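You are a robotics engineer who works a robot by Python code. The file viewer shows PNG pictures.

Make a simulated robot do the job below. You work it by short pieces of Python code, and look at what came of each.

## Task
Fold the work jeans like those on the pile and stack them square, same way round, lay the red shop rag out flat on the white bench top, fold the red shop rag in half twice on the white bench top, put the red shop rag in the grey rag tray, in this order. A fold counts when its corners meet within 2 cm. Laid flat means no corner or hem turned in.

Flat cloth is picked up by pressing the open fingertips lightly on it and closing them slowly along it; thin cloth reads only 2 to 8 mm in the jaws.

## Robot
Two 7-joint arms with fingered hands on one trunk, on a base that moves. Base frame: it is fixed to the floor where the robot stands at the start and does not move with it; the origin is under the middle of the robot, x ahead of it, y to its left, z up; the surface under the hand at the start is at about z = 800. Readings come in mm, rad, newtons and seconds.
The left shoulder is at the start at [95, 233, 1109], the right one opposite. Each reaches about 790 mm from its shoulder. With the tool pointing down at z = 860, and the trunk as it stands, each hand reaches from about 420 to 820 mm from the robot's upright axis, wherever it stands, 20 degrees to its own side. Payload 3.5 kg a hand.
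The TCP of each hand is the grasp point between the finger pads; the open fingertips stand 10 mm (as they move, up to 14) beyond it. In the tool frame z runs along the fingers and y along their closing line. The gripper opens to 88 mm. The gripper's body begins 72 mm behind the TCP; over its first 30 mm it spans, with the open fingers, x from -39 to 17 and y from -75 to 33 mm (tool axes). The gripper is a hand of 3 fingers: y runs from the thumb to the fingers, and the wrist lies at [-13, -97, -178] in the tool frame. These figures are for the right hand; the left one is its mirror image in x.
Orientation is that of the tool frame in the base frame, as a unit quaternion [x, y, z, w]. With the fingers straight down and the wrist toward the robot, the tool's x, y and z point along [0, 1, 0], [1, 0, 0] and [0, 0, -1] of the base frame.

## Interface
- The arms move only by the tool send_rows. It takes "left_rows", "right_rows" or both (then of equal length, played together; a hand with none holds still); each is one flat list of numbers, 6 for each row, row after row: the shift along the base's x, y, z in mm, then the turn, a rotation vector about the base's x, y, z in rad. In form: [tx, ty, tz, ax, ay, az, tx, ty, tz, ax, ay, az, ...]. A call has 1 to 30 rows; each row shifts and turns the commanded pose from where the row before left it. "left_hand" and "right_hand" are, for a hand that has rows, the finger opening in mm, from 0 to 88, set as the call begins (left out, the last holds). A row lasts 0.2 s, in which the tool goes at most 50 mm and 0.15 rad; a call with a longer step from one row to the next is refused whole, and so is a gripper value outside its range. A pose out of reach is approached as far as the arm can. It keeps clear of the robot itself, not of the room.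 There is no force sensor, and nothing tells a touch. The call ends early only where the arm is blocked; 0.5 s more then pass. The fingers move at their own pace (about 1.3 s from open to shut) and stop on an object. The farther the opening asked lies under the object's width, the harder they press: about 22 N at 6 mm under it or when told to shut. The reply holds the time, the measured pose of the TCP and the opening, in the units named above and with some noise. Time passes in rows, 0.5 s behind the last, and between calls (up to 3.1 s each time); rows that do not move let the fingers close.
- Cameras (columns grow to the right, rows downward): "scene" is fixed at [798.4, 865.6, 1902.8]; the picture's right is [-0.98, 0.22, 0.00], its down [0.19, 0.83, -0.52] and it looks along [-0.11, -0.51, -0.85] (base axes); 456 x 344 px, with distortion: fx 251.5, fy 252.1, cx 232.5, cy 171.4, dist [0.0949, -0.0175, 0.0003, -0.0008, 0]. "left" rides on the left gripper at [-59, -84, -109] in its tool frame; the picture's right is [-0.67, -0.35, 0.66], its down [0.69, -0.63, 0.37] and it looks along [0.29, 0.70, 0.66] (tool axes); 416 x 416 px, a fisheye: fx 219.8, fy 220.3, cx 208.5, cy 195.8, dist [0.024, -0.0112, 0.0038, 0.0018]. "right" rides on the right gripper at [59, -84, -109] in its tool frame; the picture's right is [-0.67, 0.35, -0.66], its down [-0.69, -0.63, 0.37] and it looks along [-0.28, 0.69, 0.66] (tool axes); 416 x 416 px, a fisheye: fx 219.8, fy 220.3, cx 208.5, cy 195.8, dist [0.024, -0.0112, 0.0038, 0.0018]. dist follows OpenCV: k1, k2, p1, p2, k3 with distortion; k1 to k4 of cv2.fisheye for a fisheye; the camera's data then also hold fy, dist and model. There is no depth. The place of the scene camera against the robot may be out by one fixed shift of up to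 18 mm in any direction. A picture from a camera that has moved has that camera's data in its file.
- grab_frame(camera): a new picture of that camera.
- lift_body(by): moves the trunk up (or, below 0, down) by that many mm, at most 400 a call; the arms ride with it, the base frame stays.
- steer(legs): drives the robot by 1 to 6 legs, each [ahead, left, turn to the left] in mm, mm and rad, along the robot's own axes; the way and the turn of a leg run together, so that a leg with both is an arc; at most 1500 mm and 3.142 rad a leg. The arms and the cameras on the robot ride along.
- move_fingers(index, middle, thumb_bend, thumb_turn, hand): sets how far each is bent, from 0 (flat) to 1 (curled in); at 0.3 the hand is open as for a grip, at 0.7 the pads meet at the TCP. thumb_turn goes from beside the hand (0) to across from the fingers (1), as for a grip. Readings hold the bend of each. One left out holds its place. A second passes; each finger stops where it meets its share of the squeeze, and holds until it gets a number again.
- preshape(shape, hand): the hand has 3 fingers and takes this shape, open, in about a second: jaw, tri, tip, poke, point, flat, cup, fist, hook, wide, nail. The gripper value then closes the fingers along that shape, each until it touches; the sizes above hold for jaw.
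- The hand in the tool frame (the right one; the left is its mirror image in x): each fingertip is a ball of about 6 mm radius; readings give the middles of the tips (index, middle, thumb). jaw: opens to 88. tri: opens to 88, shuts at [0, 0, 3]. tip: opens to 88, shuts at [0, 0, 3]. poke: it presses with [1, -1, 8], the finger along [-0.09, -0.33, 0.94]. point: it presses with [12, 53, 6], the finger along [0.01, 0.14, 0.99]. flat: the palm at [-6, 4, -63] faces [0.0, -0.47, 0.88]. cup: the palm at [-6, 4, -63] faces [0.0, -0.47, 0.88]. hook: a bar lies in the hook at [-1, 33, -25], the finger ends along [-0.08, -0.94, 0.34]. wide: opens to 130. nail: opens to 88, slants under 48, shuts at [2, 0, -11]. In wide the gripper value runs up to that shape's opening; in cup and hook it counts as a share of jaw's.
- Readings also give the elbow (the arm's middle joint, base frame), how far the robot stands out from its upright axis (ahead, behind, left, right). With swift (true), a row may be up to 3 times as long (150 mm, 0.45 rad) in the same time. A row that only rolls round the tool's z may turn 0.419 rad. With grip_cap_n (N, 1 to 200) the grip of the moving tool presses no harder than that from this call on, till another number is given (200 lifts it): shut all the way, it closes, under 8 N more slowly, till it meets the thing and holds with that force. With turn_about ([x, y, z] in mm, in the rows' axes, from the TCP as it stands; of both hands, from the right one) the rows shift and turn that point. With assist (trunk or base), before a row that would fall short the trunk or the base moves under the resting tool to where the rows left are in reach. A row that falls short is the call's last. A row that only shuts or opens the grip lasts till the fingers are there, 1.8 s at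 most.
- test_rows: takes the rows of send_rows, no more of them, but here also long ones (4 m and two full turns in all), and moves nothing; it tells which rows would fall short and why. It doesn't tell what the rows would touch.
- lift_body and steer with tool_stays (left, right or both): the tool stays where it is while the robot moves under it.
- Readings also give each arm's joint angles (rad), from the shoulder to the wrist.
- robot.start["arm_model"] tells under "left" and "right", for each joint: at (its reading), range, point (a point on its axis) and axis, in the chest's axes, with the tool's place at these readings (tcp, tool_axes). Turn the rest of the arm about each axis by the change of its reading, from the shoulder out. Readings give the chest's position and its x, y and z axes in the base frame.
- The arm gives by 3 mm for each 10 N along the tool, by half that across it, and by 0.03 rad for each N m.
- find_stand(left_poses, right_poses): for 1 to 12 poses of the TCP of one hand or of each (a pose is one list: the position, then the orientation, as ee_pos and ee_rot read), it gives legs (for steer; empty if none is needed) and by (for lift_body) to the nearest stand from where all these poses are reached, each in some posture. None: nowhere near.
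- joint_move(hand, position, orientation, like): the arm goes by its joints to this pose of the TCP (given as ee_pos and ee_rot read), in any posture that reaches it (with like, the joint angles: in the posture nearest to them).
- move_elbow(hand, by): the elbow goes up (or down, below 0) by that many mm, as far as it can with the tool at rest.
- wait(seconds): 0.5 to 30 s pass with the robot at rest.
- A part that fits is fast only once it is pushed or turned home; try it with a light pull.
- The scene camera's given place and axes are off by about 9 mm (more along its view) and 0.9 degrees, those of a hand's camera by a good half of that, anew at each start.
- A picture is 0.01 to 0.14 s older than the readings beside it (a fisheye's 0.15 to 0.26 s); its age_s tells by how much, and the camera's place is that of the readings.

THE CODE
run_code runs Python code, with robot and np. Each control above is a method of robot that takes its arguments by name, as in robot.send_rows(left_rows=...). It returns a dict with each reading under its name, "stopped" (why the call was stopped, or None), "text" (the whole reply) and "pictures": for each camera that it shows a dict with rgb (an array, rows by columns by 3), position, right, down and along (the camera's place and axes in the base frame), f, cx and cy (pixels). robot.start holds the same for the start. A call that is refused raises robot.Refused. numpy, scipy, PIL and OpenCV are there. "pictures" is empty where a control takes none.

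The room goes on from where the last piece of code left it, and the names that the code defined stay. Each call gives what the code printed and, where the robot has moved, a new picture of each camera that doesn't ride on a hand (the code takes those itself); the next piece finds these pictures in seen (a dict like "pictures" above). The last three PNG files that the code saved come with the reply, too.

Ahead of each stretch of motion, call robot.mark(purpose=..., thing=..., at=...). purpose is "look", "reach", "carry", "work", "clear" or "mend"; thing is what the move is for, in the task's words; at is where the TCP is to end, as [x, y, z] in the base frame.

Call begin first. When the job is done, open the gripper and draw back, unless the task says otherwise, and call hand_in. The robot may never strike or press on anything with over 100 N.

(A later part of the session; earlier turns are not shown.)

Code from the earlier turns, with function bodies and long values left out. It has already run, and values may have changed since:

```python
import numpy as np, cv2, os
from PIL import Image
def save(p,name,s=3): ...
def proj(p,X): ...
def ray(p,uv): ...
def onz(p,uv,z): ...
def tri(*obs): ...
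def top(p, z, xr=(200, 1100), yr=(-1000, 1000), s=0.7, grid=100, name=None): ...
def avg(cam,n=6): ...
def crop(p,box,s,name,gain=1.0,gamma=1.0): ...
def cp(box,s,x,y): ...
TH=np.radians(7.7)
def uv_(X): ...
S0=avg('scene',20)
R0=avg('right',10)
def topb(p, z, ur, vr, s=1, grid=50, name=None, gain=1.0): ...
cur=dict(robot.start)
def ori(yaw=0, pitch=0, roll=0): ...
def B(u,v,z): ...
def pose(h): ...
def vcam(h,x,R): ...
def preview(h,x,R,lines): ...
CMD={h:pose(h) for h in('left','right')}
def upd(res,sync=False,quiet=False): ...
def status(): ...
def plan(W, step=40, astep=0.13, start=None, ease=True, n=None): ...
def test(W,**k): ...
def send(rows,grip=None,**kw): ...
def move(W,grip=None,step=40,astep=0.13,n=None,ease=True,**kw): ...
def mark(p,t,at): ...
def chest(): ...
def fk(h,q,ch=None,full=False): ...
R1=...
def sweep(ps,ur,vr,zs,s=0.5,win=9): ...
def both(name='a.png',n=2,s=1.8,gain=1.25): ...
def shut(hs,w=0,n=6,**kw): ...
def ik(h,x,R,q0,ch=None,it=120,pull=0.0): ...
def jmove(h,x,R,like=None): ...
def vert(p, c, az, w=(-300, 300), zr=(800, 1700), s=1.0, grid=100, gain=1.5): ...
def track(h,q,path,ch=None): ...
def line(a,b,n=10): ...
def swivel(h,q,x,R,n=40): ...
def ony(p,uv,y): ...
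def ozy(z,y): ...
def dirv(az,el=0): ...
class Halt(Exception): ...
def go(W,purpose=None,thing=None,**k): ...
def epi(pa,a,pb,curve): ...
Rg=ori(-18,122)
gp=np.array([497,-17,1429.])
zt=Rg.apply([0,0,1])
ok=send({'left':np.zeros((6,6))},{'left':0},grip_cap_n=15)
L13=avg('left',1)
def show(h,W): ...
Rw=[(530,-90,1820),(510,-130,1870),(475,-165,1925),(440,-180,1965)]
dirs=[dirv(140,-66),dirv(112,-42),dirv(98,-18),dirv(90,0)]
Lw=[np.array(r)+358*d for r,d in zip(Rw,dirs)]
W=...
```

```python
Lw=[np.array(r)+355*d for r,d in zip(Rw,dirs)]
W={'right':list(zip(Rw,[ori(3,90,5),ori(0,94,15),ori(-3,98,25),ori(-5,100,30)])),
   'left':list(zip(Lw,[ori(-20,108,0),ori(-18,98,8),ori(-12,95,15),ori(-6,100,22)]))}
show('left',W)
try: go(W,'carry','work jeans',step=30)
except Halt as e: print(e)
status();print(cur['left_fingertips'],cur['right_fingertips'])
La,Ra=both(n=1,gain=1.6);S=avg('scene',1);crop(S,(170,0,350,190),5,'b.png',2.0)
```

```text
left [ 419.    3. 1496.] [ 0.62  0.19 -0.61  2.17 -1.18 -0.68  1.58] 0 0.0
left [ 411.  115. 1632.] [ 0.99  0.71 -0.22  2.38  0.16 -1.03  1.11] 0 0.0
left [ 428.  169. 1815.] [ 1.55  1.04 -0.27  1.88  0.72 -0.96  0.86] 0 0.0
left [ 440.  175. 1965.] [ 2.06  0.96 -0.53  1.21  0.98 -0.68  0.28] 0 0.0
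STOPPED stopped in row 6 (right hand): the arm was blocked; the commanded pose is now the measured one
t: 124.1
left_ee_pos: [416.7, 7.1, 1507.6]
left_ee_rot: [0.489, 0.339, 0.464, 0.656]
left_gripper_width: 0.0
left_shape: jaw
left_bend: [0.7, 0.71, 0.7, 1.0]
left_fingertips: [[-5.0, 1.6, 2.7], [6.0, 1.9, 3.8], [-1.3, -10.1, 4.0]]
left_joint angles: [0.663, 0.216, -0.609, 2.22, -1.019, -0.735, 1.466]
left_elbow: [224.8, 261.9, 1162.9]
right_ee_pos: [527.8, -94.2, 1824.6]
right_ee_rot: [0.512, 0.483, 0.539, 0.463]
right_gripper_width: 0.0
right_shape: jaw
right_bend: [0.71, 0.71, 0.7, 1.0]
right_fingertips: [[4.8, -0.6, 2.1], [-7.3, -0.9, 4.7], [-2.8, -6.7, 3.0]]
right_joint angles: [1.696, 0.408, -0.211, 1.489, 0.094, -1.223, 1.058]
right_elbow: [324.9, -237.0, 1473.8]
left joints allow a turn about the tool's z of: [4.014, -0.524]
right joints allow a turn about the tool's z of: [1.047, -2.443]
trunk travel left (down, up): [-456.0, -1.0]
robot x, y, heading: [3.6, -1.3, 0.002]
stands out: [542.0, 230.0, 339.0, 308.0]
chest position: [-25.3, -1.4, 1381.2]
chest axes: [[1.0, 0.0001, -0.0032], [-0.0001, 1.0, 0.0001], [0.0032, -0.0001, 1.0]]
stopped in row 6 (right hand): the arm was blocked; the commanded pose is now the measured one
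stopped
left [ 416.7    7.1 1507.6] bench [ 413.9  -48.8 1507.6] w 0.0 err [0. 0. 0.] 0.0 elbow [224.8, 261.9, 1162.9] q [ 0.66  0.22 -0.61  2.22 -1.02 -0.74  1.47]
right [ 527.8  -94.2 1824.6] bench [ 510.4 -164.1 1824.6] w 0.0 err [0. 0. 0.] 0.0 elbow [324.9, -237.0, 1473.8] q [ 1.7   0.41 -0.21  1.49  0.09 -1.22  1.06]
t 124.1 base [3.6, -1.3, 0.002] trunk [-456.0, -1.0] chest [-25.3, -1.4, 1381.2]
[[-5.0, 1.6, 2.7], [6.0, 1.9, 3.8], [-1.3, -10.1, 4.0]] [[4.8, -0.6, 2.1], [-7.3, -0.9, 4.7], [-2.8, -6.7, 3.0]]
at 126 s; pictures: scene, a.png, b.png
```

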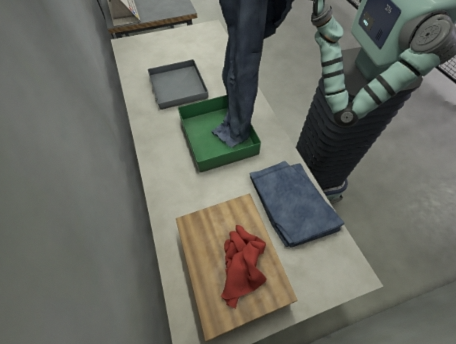

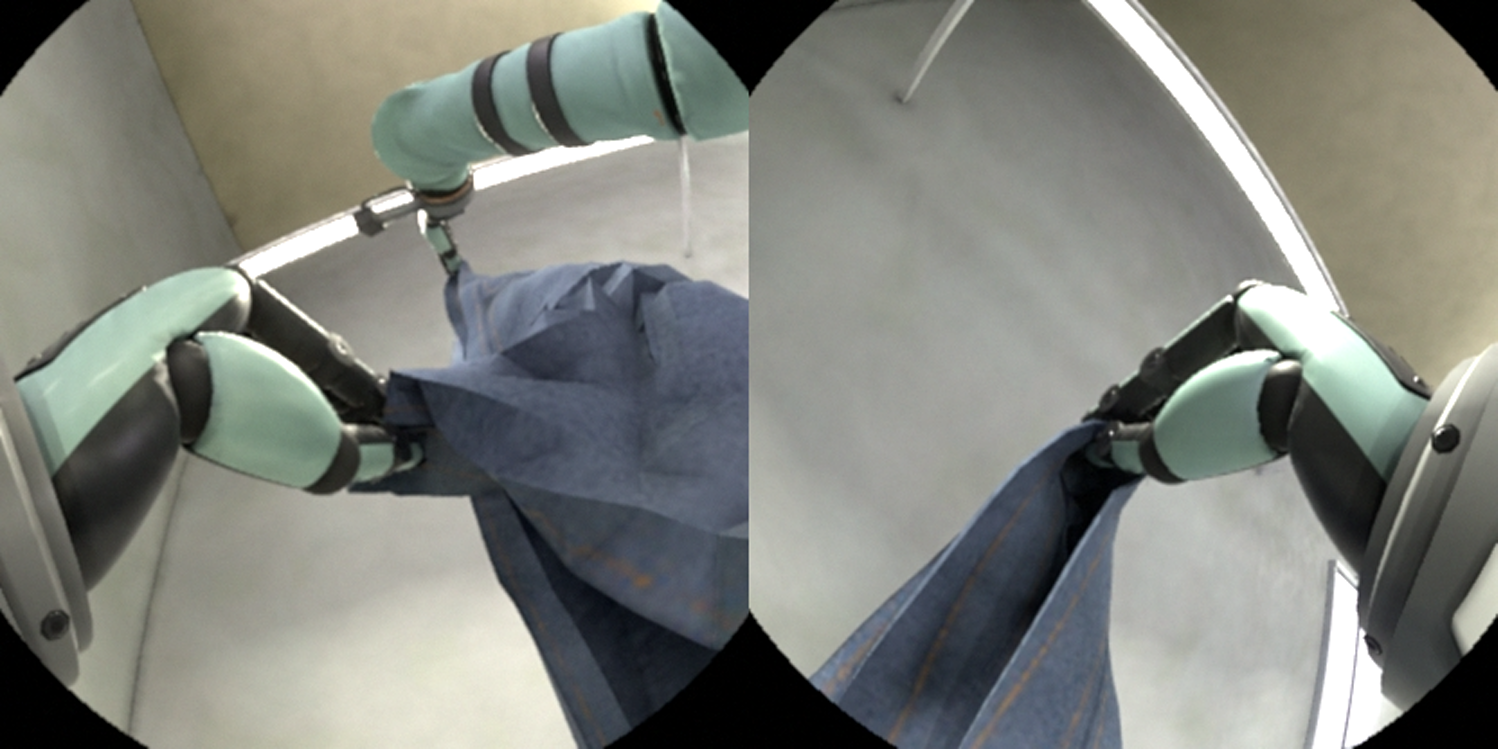

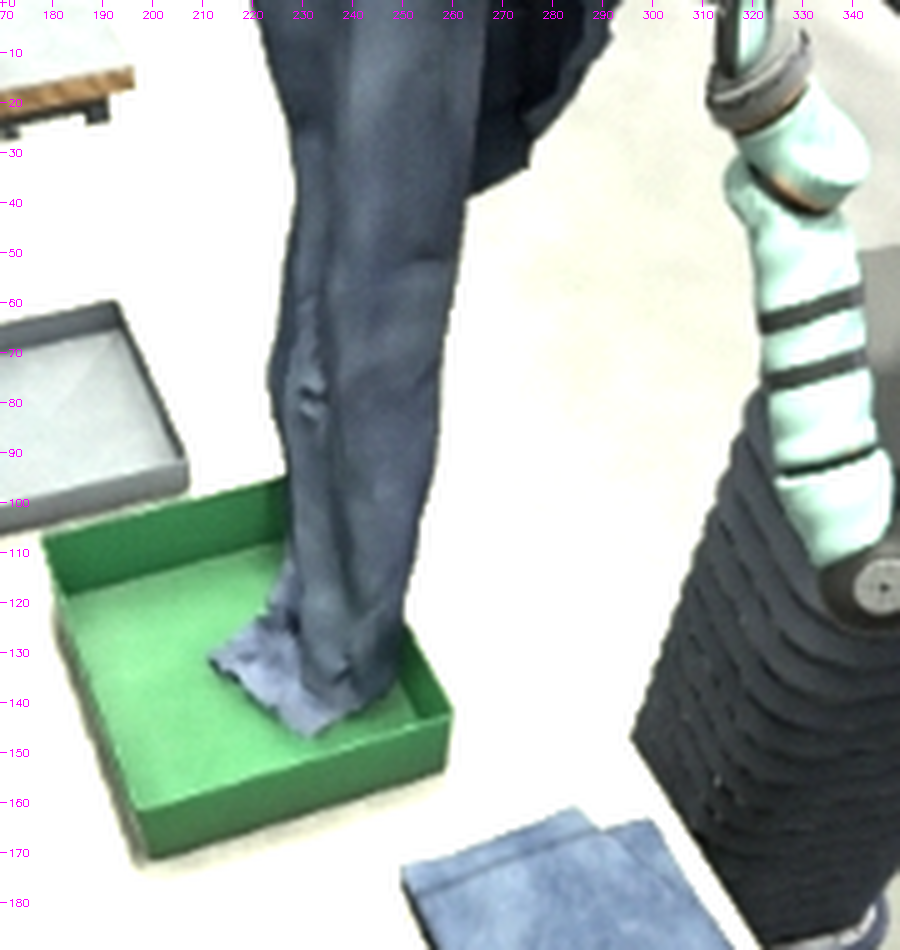

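```python
ok=send({'right':np.zeros((2,6))},{'right':0},grip_cap_n=10)
print(ok,cur['right_fingertips'])
W={'right':list(zip(Rw,[ori(3,90,5),ori(0,94,15),ori(-3,98,25),ori(-5,100,30)]))[1:],
   'left':list(zip(Lw,[ori(-20,108,0),ori(-18,98,8),ori(-12,95,15),ori(-6,100,22)]))[1:]}
if ok:
    try: go(W,'carry','work jeans',step=30)
    except Halt as e: print(e)
status();print(cur['left_fingertips'],cur['right_fingertips'])
La,Ra=both(n=1,gain=1.6);S=avg('scene',1);crop(S,(170,0,350,190),5,'b.png',2.0)
```

```text
True [[6.2, -0.6, 2.9], [-8.3, 0.6, 4.1], [-1.1, -7.7, 3.8]]
left [ 438.9  177.2 1967.4] bench [ 458.7  116.8 1967.4] w 0.0 err [-1.1  2.2  2.4] 0.013 elbow [229.2, 356.3, 1598.0] q [ 2.08  0.97 -0.54  1.2   1.   -0.68  0.28]
right [ 440.2 -179.1 1967.3] bench [ 412.2 -236.5 1967.3] w 0.0 err [0.2 0.9 2.3] 0.008 elbow [275.8, -206.9, 1582.9] q [ 2.08  0.39 -0.08  1.15 -0.23 -1.35  1.35]
t 134.1 base [3.6, -1.4, 0.002] trunk [-456.0, -1.0] chest [-26.6, 1.2, 1380.0]
[[-5.0, 1.6, 2.7], [4.9, 1.7, 4.6], [-1.0, -10.5, 4.5]] [[8.4, -2.3, 1.9], [-9.3, 0.1, 3.1], [-1.1, -7.7, 3.8]]
at 136 s; pictures: scene, a.png, b.png
```

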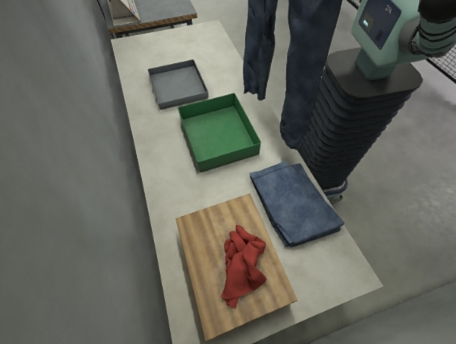

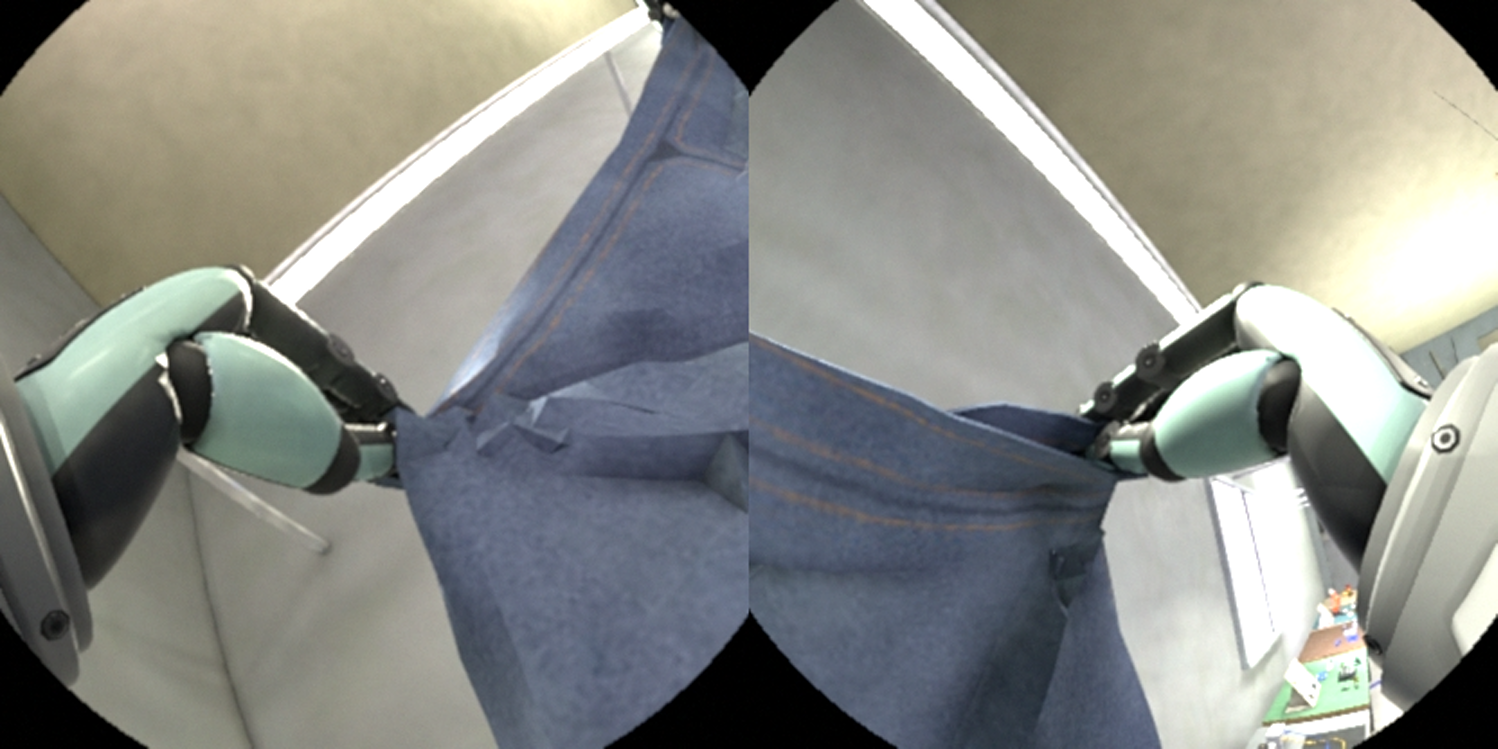

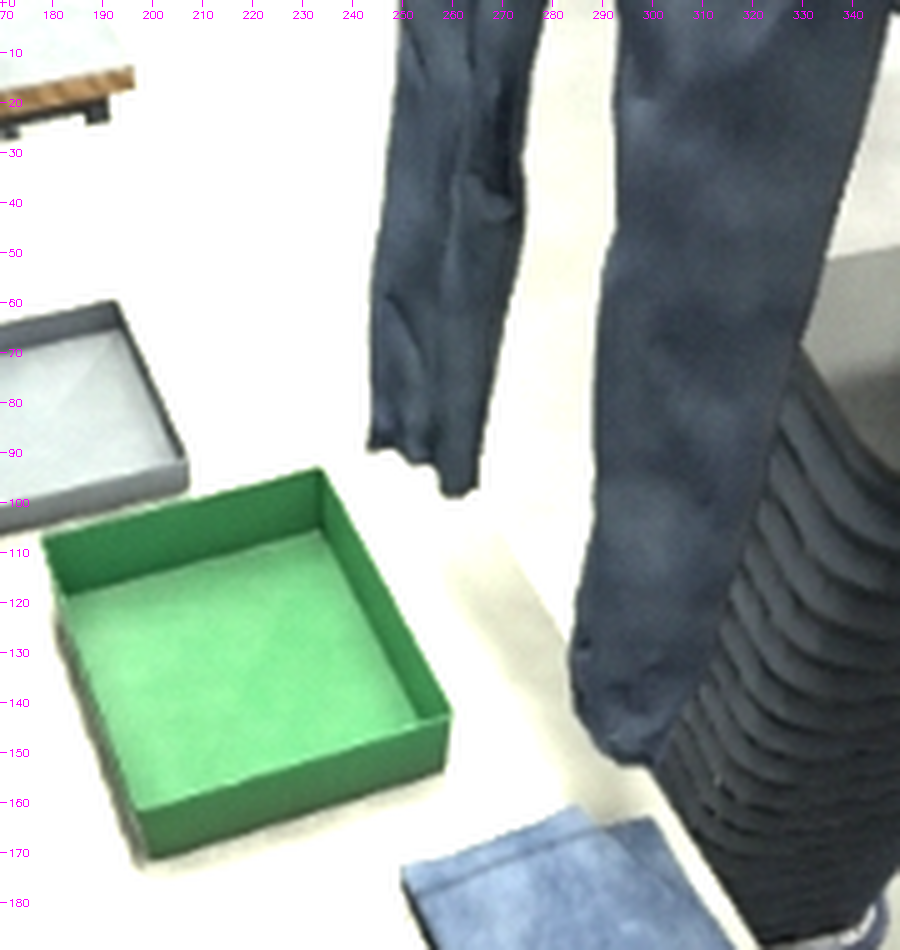

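```python
S14=avg('scene',8)
def onx(p,uv,x):
    d=ray(p,uv); return p['position']+d*(x-p['position'][0])/d[0]
Image.fromarray(vert(S14,(440,0),180,w=(-500,500),zr=(750,1600),gain=2.2,s=1.0)).save('a.png')
crop(S14,(230,0,350,170),6,'b.png',2.4,0.9)
for uv in[(244,89),(262,98),(286,143),(300,152)]: print(uv,[onx(S14,uv,x).round() for x in(400,440,480)])
# bench right end and neighbour table
for nm,a,b in[('bench front right',(657/3-.5,61/3-.5),(592/2-.5,789/2-.5)),('table front',(591/3-.5,42/3-.5),(624/2-.5,737/2-.5))]:
    X,e=tri((S0,a),(R0,b));print(nm,uv_(X),e,uv_(onz(R0,b,800)))
for a in[(224,323),(284,346),(225,200)]: pass
for nm,b in[('tray nearR top',(284,346))]: print(nm,uv_(tri((R1,b),(S0,(582/3-.5,180/3-.5)))[0]))
print([uv_(onz(S0,(a/3-.5,b/3-.5),860)) for a,b in[(444,208),(582,180),(624,276),(476,306)]])
```

```text
(244, 89) [array([ 400., -533.,  653.]), array([ 440., -393.,  779.]), array([ 480., -252.,  904.])]
(262, 98) [array([ 400., -158.,  906.]), array([ 440.,  -55., 1006.]), array([ 480.,   48., 1106.])]
(286, 143) [array([400., 218., 974.]), array([ 440.,  283., 1067.]), array([ 480.,  348., 1161.])]
(300, 152) [array([ 400.,  339., 1067.]), array([ 440.,  392., 1151.]), array([ 480.,  445., 1235.])]
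bench front right [  322.1 -1127.4   837.9] [3.1, 3.1] [  316.2 -1199.    800. ]
table front [  453.4 -1257.8   839. ] [3.6, 3.6] [  457.1 -1340.2   800. ]
tray nearR top [ 633.7 -702.9  871. ]
[array([ 924., -732.,  860.]), array([ 628.7, -727.2,  860. ]), array([ 632.8, -416.5,  860. ]), array([ 923.3, -432.4,  860. ])]
at 140 s; pictures: a.png, b.png
```

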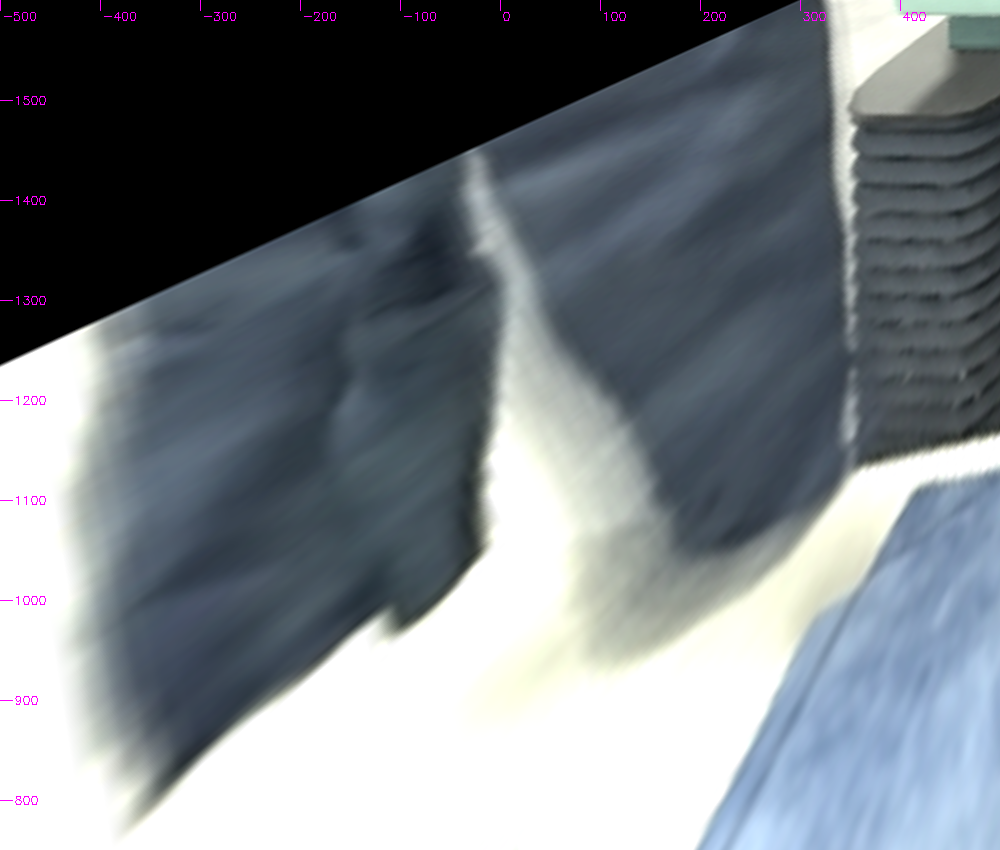

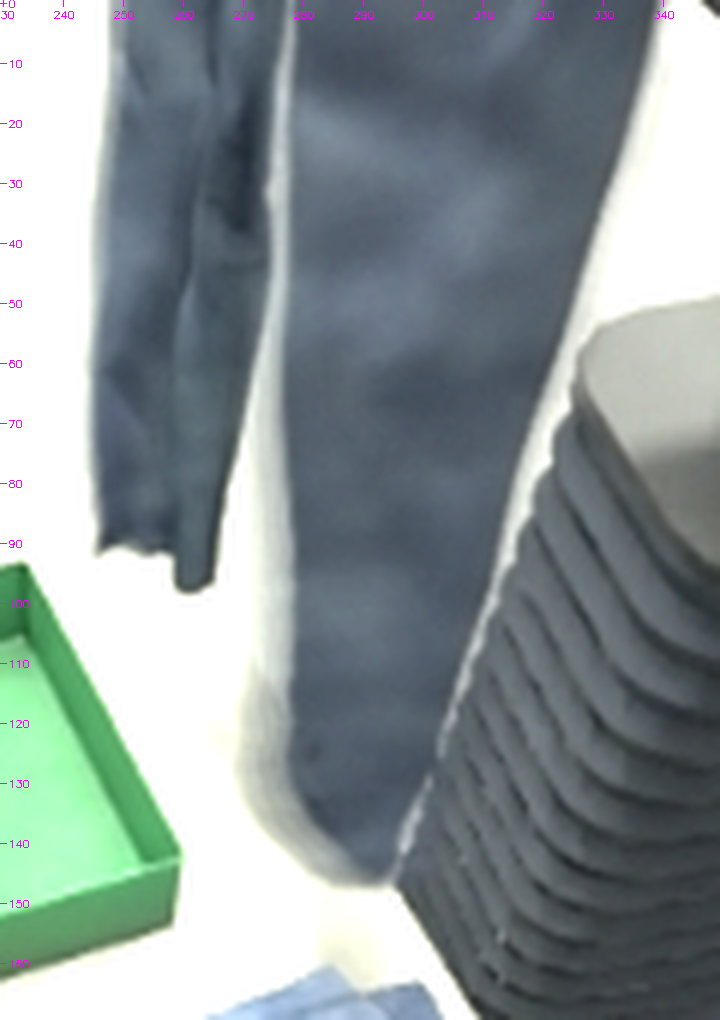

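```python
def leg_to(u,v,hd):
    x,y,h=cur['robot x, y, heading'];d=B(u,v,0)[:2]-[x,y];th=hd-h
    a=h+th/2;s=np.sinc(th/2/np.pi)
    return [float((d[0]*np.cos(a)+d[1]*np.sin(a))/s),float((-d[0]*np.sin(a)+d[1]*np.cos(a))/s),float(th)]
def drive(u,v,hd=TH,**k):
    res=upd(robot.steer(legs=[leg_to(u,v,hd)],**k),sync=True)
    x,y,h=cur['robot x, y, heading'];print('base at',uv_([x,y,0]),h,res['text'].split('\n')[-1]); return res
mark('carry','work jeans',B(470,-930,1967))
res=drive(30,-930); status(); print(cur['left_fingertips'],cur['right_fingertips'])
La,Ra=both(n=1,gain=1.6);S=avg('scene',1);crop(S,(100,0,280,120),6,'b.png',1.6)
```

```text
base at [  29.6 -923.1    0. ] 0.144 chest axes: [[0.9903, 0.1389, -0.0027], [-0.1389, 0.9903, -0.0022], [0.0024, 0.0026, 1.0]]
left [ 561.3 -673.  1968.5] bench [ 466.1 -742.1 1968.5] w 0.0 err [0. 0. 0.] 0.0 elbow [327.9, -527.0, 1595.2] q [ 2.08  0.97 -0.53  1.21  1.   -0.68  0.29]
right [  612.4 -1025.8  1967.2] bench [  469.4 -1098.6  1967.2] w 0.0 err [0. 0. 0.] 0.0 elbow [454.1, -1078.7, 1578.8] q [ 2.08  0.39 -0.08  1.15 -0.23 -1.35  1.35]
t 145.7 base [153.0, -910.8, 0.144] trunk [-455.0, -1.0] chest [125.4, -913.2, 1379.8]
[[-5.0, 1.6, 2.7], [4.9, 1.7, 4.6], [-1.0, -10.5, 4.5]] [[8.4, -2.3, 1.9], [-9.3, 0.1, 3.1], [-0.5, -8.0, 3.7]]
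at 148 s; pictures: scene, a.png, b.png
```

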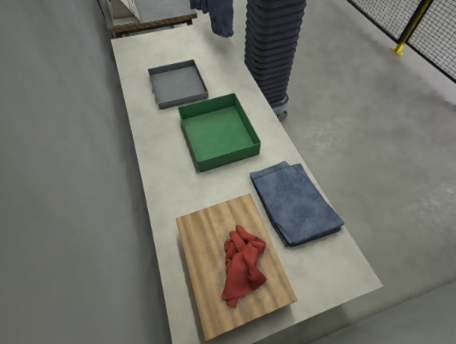

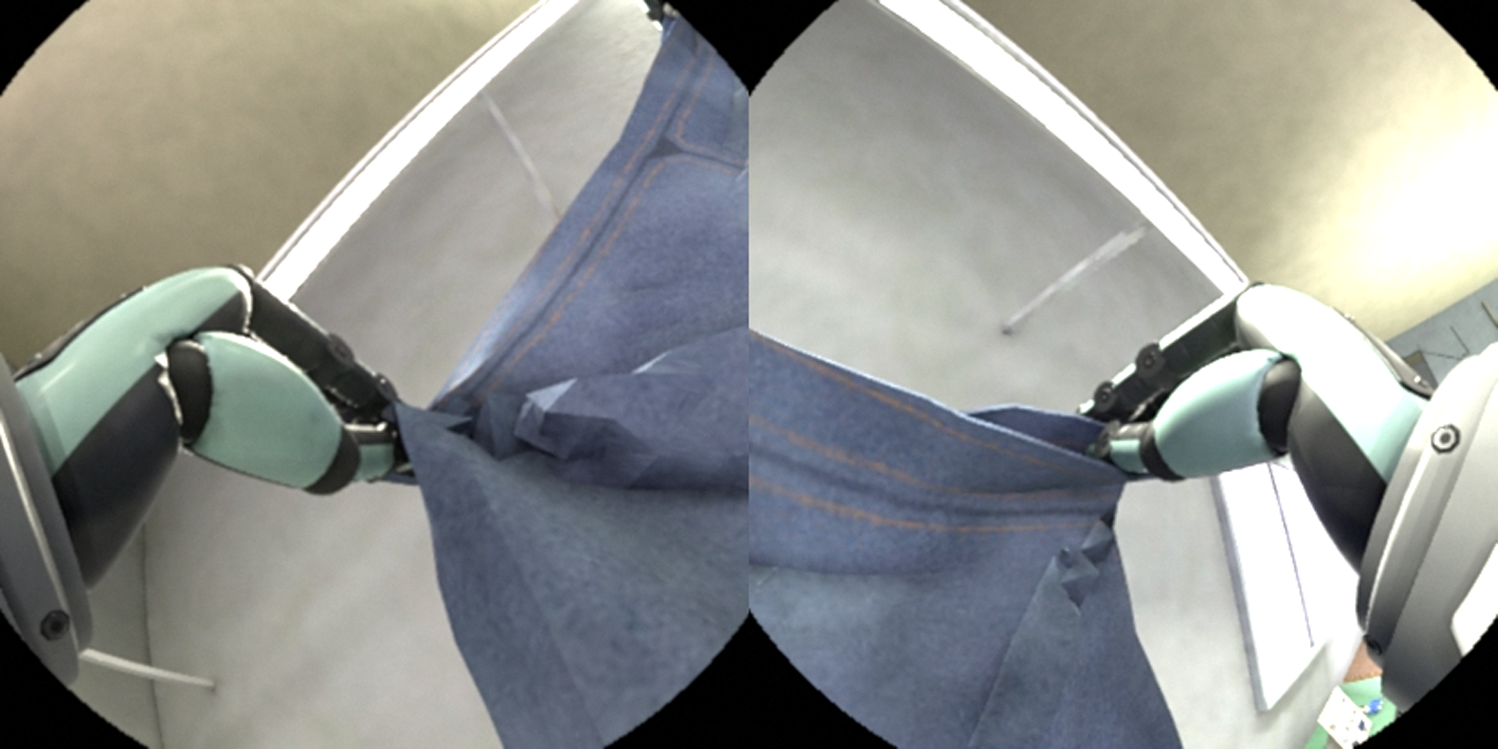

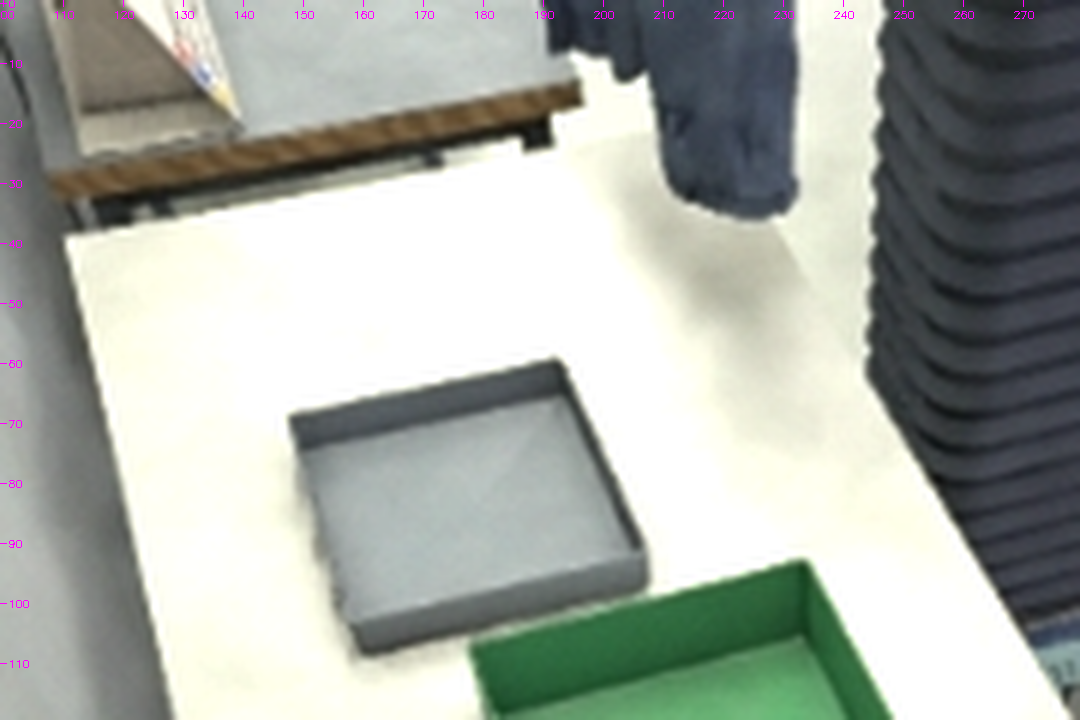

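```python
La=avg('left',3);Ra=avg('right',3)
c=B(468,-920,0)
Image.fromarray(np.vstack([vert(La,c,7.7,w=(-300,300),zr=(1700,2020),s=1.7,gain=1.9),vert(Ra,c,7.7,w=(-300,300),zr=(1700,2020),s=1.7,gain=1.9)])).save('a.png')
def orb(yaw=0,pitch=0,roll=0): return ori(yaw+np.degrees(TH),pitch,roll)
P_=[(600,1890,-940,98,35),(715,1730,-955,85,40),(795,1520,-960,72,50),(825,1370,-960,62,55)]
W={'left':[(B(u,v+178,z),orb(-6,p,r)) for u,z,v,p,r in P_],'right':[(B(u,v-178,z),orb(0,p,r+5)) for u,z,v,p,r in P_]}
show('left',W);show('right',W);t=test(W,step=35)
```

```text
left [ 697. -675. 1890.] [ 1.98  0.85 -0.68  0.9   1.63 -0.37 -0.7 ] 0 0.0
left [ 813. -674. 1730.] [ 1.77  0.77 -0.82  0.91  1.25 -0.26 -0.46] 0 0.0
left [ 893. -668. 1520.] [ 1.45  0.56 -0.67  0.87  0.67 -0.27 -0.32] 0 0.0
left [ 922. -664. 1370.] [ 1.28  0.31 -0.41  0.68  0.15 -0.22 -0.32] 0 0.0
right [  744. -1028.  1890.] [ 1.92  0.37 -0.08  0.95 -0.39 -1.16  1.7 ] 0 0.0
right [  860. -1027.  1730.] [ 1.61  0.35 -0.05  1.   -0.33 -1.03  1.78] 0 0.0
right [  940. -1021.  1520.] [ 1.29  0.3  -0.05  0.96 -0.35 -0.78  1.96] 0 0.0
right [  970. -1017.  1370.] [ 1.15  0.29 -0.09  0.76 -0.47 -0.44  2.08] 0 0.0
22 rows: every row is in reach
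left fingertips at the last pose, as now bent (base frame): [[927.0, -672.0, 1366.0], [928.0, -665.0, 1373.0], [922.0, -661.0, 1363.0]]
right fingertips at the last pose, as now bent (base frame): [[969.0, -1013.0, 1374.0], [972.0, -1023.0, 1360.0], [968.0, -1013.0, 1363.0]]
at 153 s; pictures: scene, a.png
```

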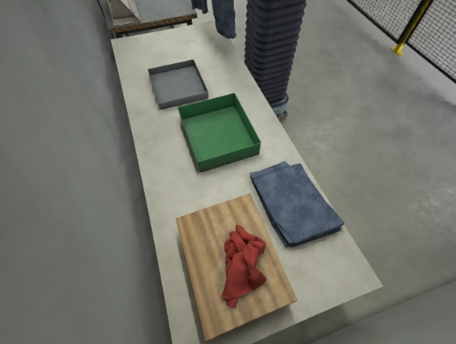

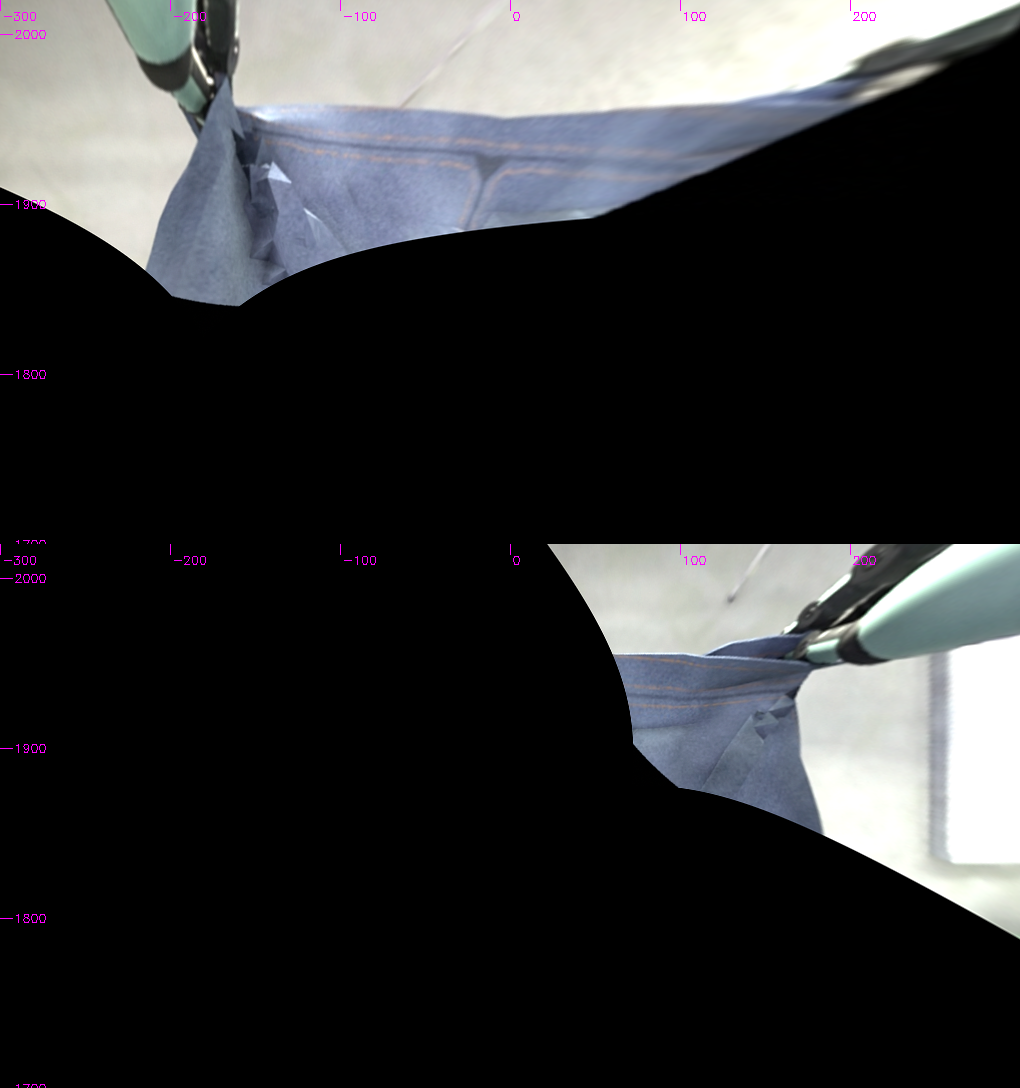

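```python
P_=[(600,1890,-940,98,25),(715,1730,-955,85,28),(790,1520,-960,70,30),(815,1370,-960,58,35)]
W={'left':[(B(u,v+178,z),orb(4,p,r)) for u,z,v,p,r in P_],'right':[(B(u,v-178,z),orb(0,p,r+15)) for u,z,v,p,r in P_]}
show('left',W)
try: go(W,'carry','work jeans',step=40)
except Halt as e: print(e)
status();print(cur['left_fingertips'],cur['right_fingertips'])
La,Ra=both(n=1,gain=1.5);S=avg('scene',1);crop(S,(100,0,280,120),6,'b.png',1.6)
```

```text
left [ 697. -675. 1890.] [ 1.91  0.78 -0.56  1.05  0.56 -0.52  0.31] 0 0.0
left [ 813. -674. 1730.] [ 1.67  0.62 -0.54  1.02  0.3  -0.54  0.42] 0 0.0
left [ 888. -669. 1520.] [ 1.4   0.43 -0.49  0.95 -0.05 -0.58  0.59] 0 0.0
left [ 912. -666. 1370.] [ 1.29  0.29 -0.51  0.76 -0.27 -0.6   0.7 ] 0 0.0
left [ 914.4 -670.4 1370.1] bench [ 816.3 -786.9 1370.1] w 0.0 err [ 2.  -4.6  0.1] 0.007 elbow [441.2, -630.4, 1326.8] q [ 1.27  0.28 -0.48  0.8  -0.29 -0.62  0.68]
right [  960.5 -1021.7  1370.9] bench [  814.9 -1141.2  1370.9] w 0.0 err [ 0.4 -3.2  0.9] 0.009 elbow [495.1, -1147.1, 1285.9] q [ 1.09  0.35 -0.13  0.93 -0.14 -0.5   1.69]
t 161.0 base [153.0, -910.7, 0.144] trunk [-455.0, -1.0] chest [127.0, -915.6, 1382.0]
[[-4.8, 0.9, 3.1], [4.9, 1.7, 4.6], [-0.7, -10.9, 3.5]] [[8.4, -2.3, 1.9], [-8.6, 0.8, 4.2], [-1.0, -7.4, 4.5]]
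at 163 s; pictures: scene, a.png, b.png
```

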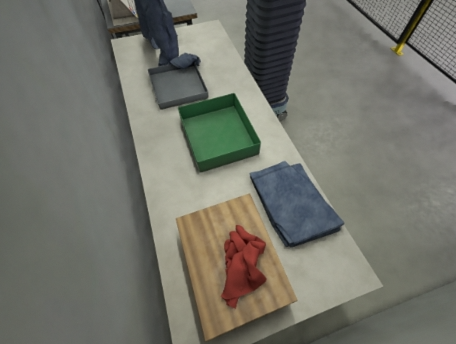

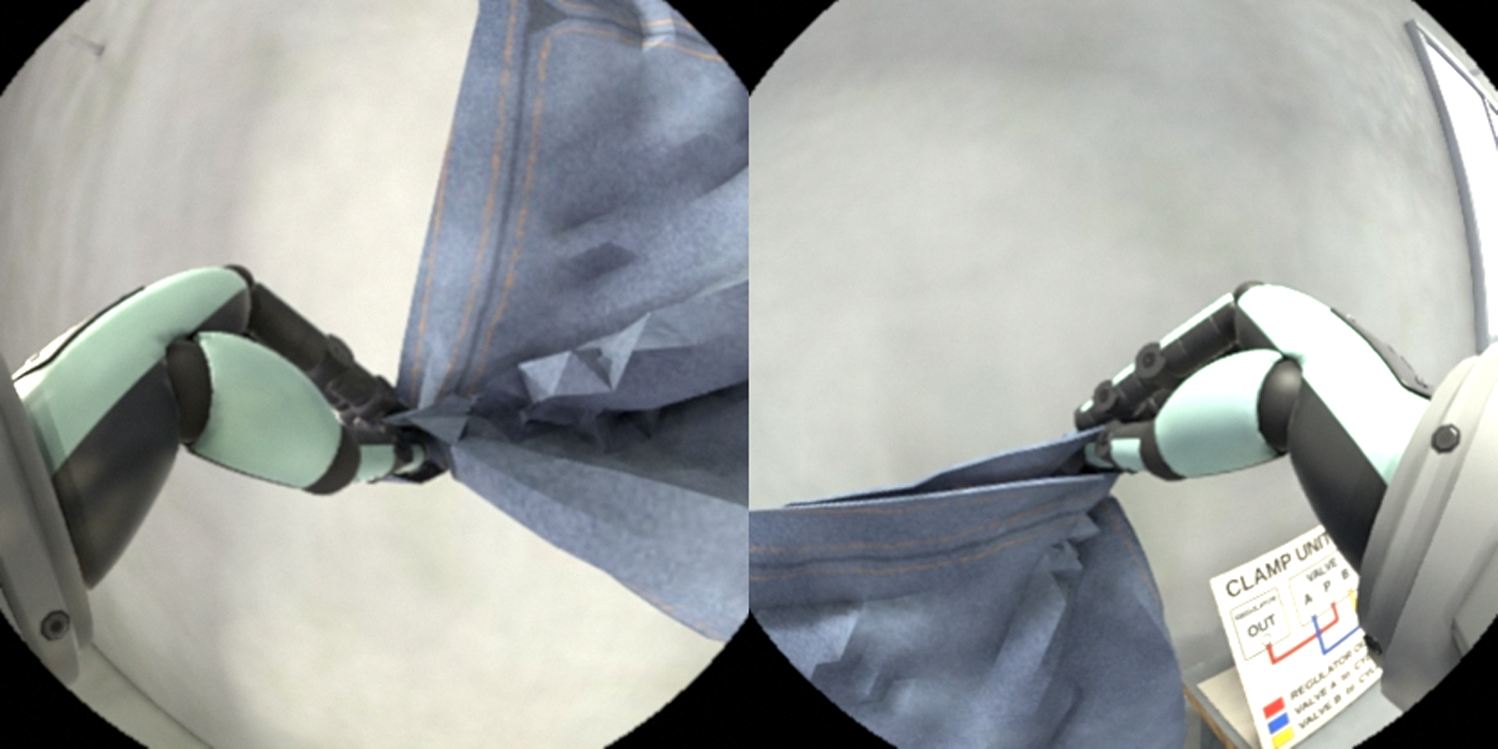

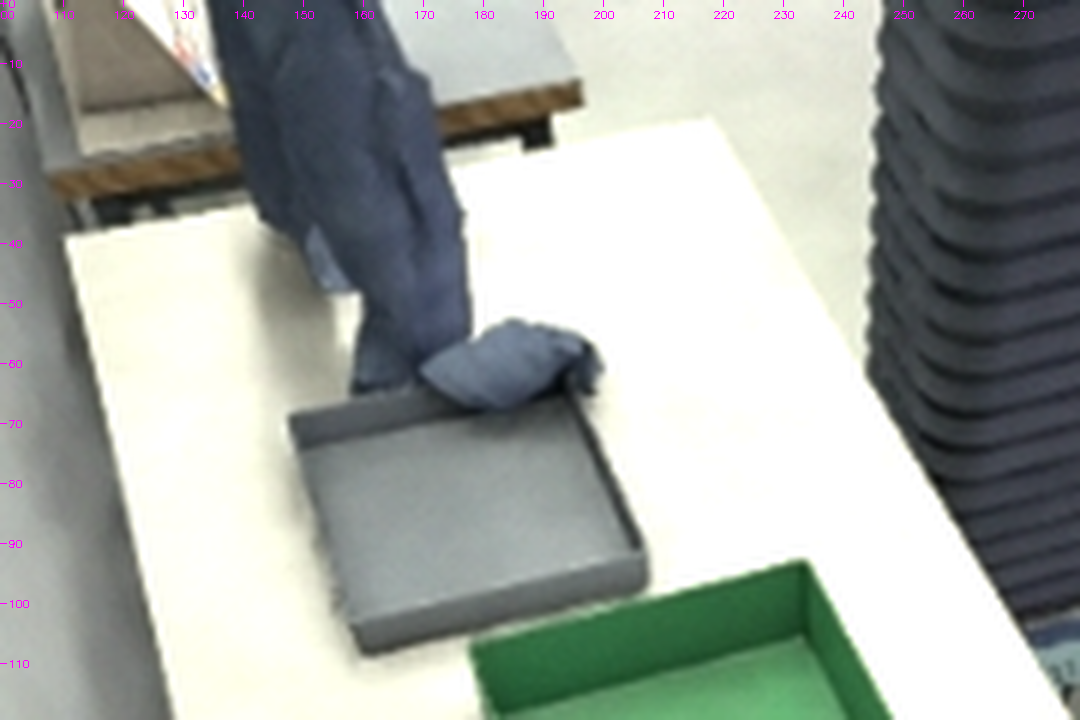

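```python
mark('carry','work jeans',B(815,-960,1110))
res=upd(robot.lift_body(by=-260),sync=True);print(res['text'].split('\n')[-1]);status()
P_=[(700,1000,-945,62,50),(570,900,-925,66,65)]
W={'left':[(B(u,v+178,z),orb(4,p,r)) for u,z,v,p,r in P_],'right':[(B(u,v-178,z),orb(0,p,r+15)) for u,z,v,p,r in P_]}
show('left',W);show('right',W);t=test(W)
```

```text
chest axes: [[0.9738, 0.1366, -0.1817], [-0.1388, 0.9903, 0.0002], [0.18, 0.025, 0.9833]]
left [ 912.3 -671.1 1111.2] bench [ 814.2 -787.3 1111.2] w 0.0 err [0. 0. 0.] 0.0 elbow [468.2, -642.6, 989.5] q [ 1.22  0.19 -0.11  1.26 -0.16 -0.82  0.21]
right [  958.8 -1021.6  1111.7] bench [  813.3 -1140.9  1111.7] w 0.0 err [0. 0. 0.] 0.0 elbow [515.6, -1093.8, 953.7] q [ 1.11  0.13  0.3   1.35  0.05 -0.72  1.12]
t 166.6 base [153.0, -910.7, 0.144] trunk [-195.0, 259.0] chest [180.4, -909.5, 1116.6]
left [ 796. -666. 1000.] [ 0.71  0.28 -0.28  1.78 -0.24 -0.82  0.09] 0 0.0
left [ 665. -664.  900.] [ 0.23  0.39 -0.42  2.09 -0.58 -0.65  0.05] 0 0.0
right [  844. -1019.  1000.] [ 0.65 -0.21  0.3   1.79 -0.1  -0.59  1.21] 0 0.0
right [  713. -1017.   900.] [ 0.07 -0.38  0.02  2.02 -0.55 -0.29  1.69] 0 0.0
10 rows: every row is in reach
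left fingertips at the last pose, as now bent (base frame): [[670.0, -664.0, 894.0], [671.0, -659.0, 904.0], [663.0, -653.0, 893.0]]
right fingertips at the last pose, as now bent (base frame): [[714.0, -1012.0, 906.0], [718.0, -1017.0, 888.0], [713.0, -1009.0, 895.0]]
at 167 s; pictures: scene
```

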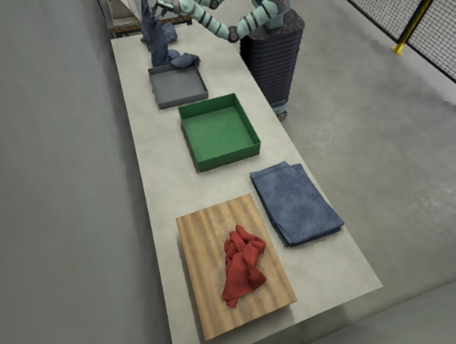

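```python
mark('carry','work jeans',B(550,-925,1111))
res=drive(-235,-905); status()
P_=[(430,960,-920,66,55),(310,860,-918,72,75)]
W={'left':[(B(u,v+178,z),orb(2,p,r)) for u,z,v,p,r in P_],'right':[(B(u,v-178,z),orb(0,p,r+10)) for u,z,v,p,r in P_]}
show('left',W);show('right',W);t=test(W)
for h in W: print(uv_(vcam(h,*W[h][-1])['position']))
La,Ra=both(n=1,gain=1.5)
```

```text
base at [-235.4 -905.4    0. ] 0.132 chest axes: [[0.975, 0.127, -0.1825], [-0.1291, 0.9916, 0.0003], [0.181, 0.0233, 0.9832]]
left [ 650.7 -693.8 1109.8] bench [ 551.9 -774.7 1109.8] w 0.0 err [0. 0. 0.] 0.0 elbow [207.8, -659.6, 983.2] q [ 1.21  0.19 -0.11  1.25 -0.17 -0.82  0.21]
right [  695.2 -1045.7  1109.2] bench [  548.8 -1129.4  1109.2] w 0.0 err [0. 0. 0.] 0.0 elbow [252.9, -1112.5, 953.4] q [ 1.11  0.13  0.3   1.34  0.05 -0.72  1.12]
t 169.8 base [-112.0, -928.8, 0.132] trunk [-195.0, 260.0] chest [-84.1, -925.1, 1117.3]
left [ 526. -678.  960.] [ 0.61  0.36 -0.31  1.76 -0.34 -0.6   0.07] 0 0.0
left [ 406. -692.  860.] [ 0.19  0.43 -0.42  1.97 -0.74 -0.39 -0.04] 0 0.0
right [  573. -1030.   960.] [ 0.6  -0.32  0.33  1.71 -0.31 -0.35  1.21] 0 0.0
right [  454. -1045.   860.] [ 0.07 -0.38  0.04  1.86 -1.38 -0.27  2.61] 0 0.0
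10 rows: every row is in reach
left fingertips at the last pose, as now bent (base frame): [[410.0, -693.0, 855.0], [412.0, -690.0, 866.0], [406.0, -681.0, 856.0]]
right fingertips at the last pose, as now bent (base frame): [[454.0, -1040.0, 869.0], [458.0, -1043.0, 851.0], [454.0, -1035.0, 859.0]]
[ 180.  -715.8  791.2]
[  178.  -1044.8   914.1]
at 170 s; pictures: scene, a.png
```

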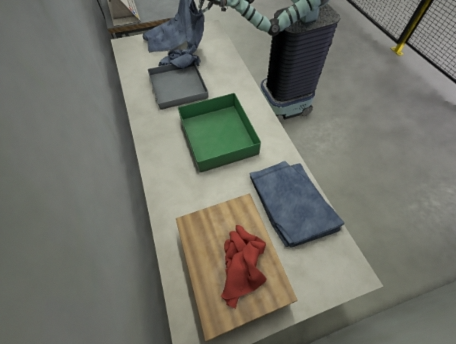

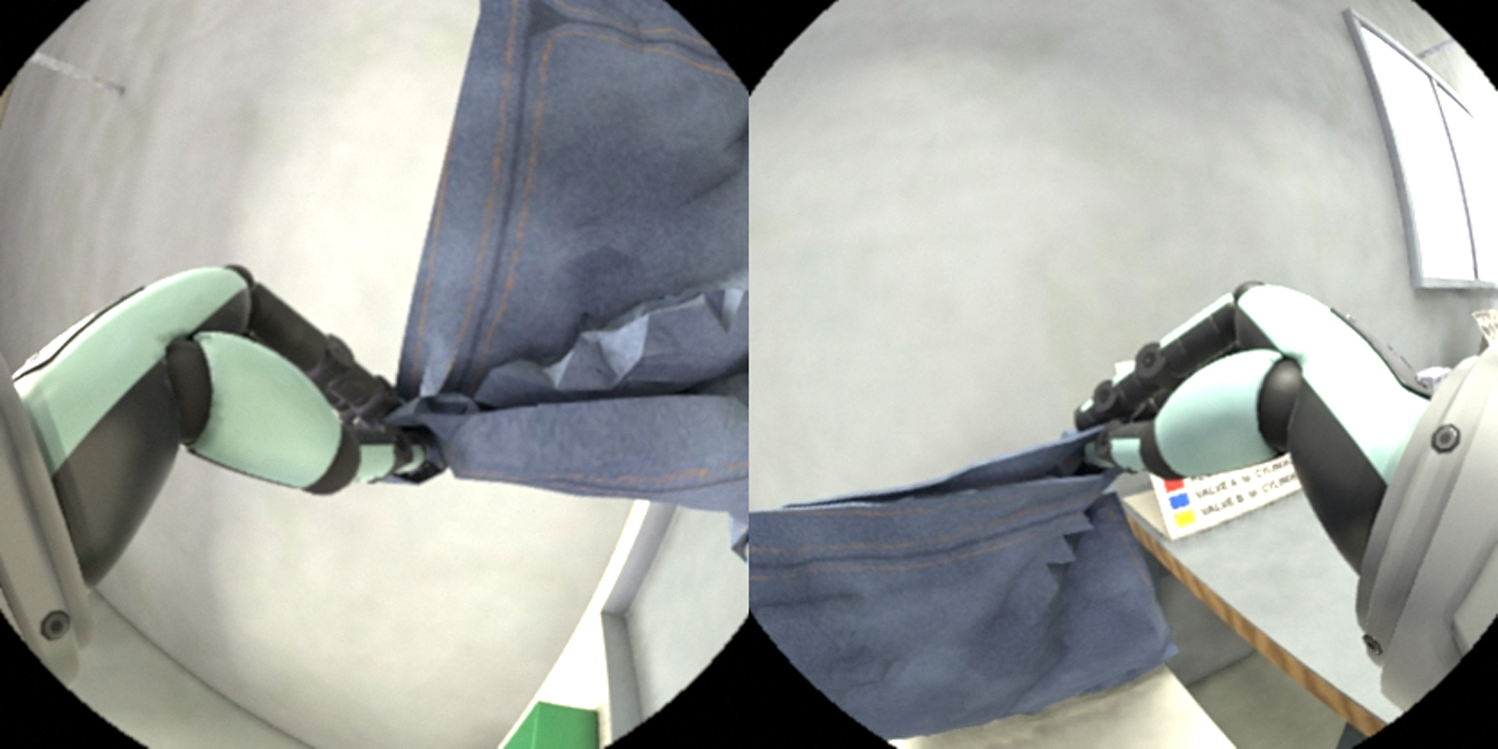

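```python
P_=[(430,960,-925,64,52),(300,850,-915,68,68),(283,818,-915,70,72)]
W={'left':[(B(u,v+178,z),orb(2,p,r)) for u,z,v,p,r in P_],'right':[(B(u,v-178,z),orb(14,p,r+8)) for u,z,v,p,r in P_]}
show('right',W)
try: go(W,'carry','work jeans',step=32)
except Halt as e: print(e)
status();print(cur['left_fingertips'],cur['right_fingertips'])
La,Ra=both(n=2,gain=1.4);S=avg('scene',4);crop(S,(120,0,260,90),8,'b.png',1.6)
```

```text
right [  574. -1035.   960.] [ 0.54  0.08  0.12  1.71  0.29 -0.45  1.06] 0 0.0
right [  444. -1043.   850.] [ 0.04 -0.12  0.02  1.89  0.25 -0.14  1.04] 0 0.0
right [  427. -1045.   818.] [-0.02 -0.14  0.    1.83  0.24 -0.    1.03] 0 0.0
left [ 379.1 -693.4  817.6] bench [ 282.8 -737.9  817.6] w 0.0 err [-0.1 -1.  -0.4] 0.005 elbow [-100.4, -616.1, 817.5] q [ 0.04  0.26 -0.35  1.91 -1.19 -0.21  0.2 ]
right [  428.1 -1042.4   817.9] bench [  284.6 -1090.4   817.9] w 0.0 err [ 1.2  2.8 -0.1] 0.006 elbow [-55.3, -1120.7, 813.6] q [-0.03 -0.15  0.    1.83 -0.17 -0.    1.43]
t 174.4 base [-111.9, -928.8, 0.132] trunk [-195.0, 260.0] chest [-87.2, -925.1, 1115.6]
[[-4.8, 0.9, 3.1], [5.9, 0.4, 4.6], [-1.6, -11.6, 3.9]] [[3.8, -0.2, 2.5], [-9.2, 2.5, 4.4], [-3.4, -6.9, 4.0]]
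at 174 s; pictures: scene, a.png, b.png
```

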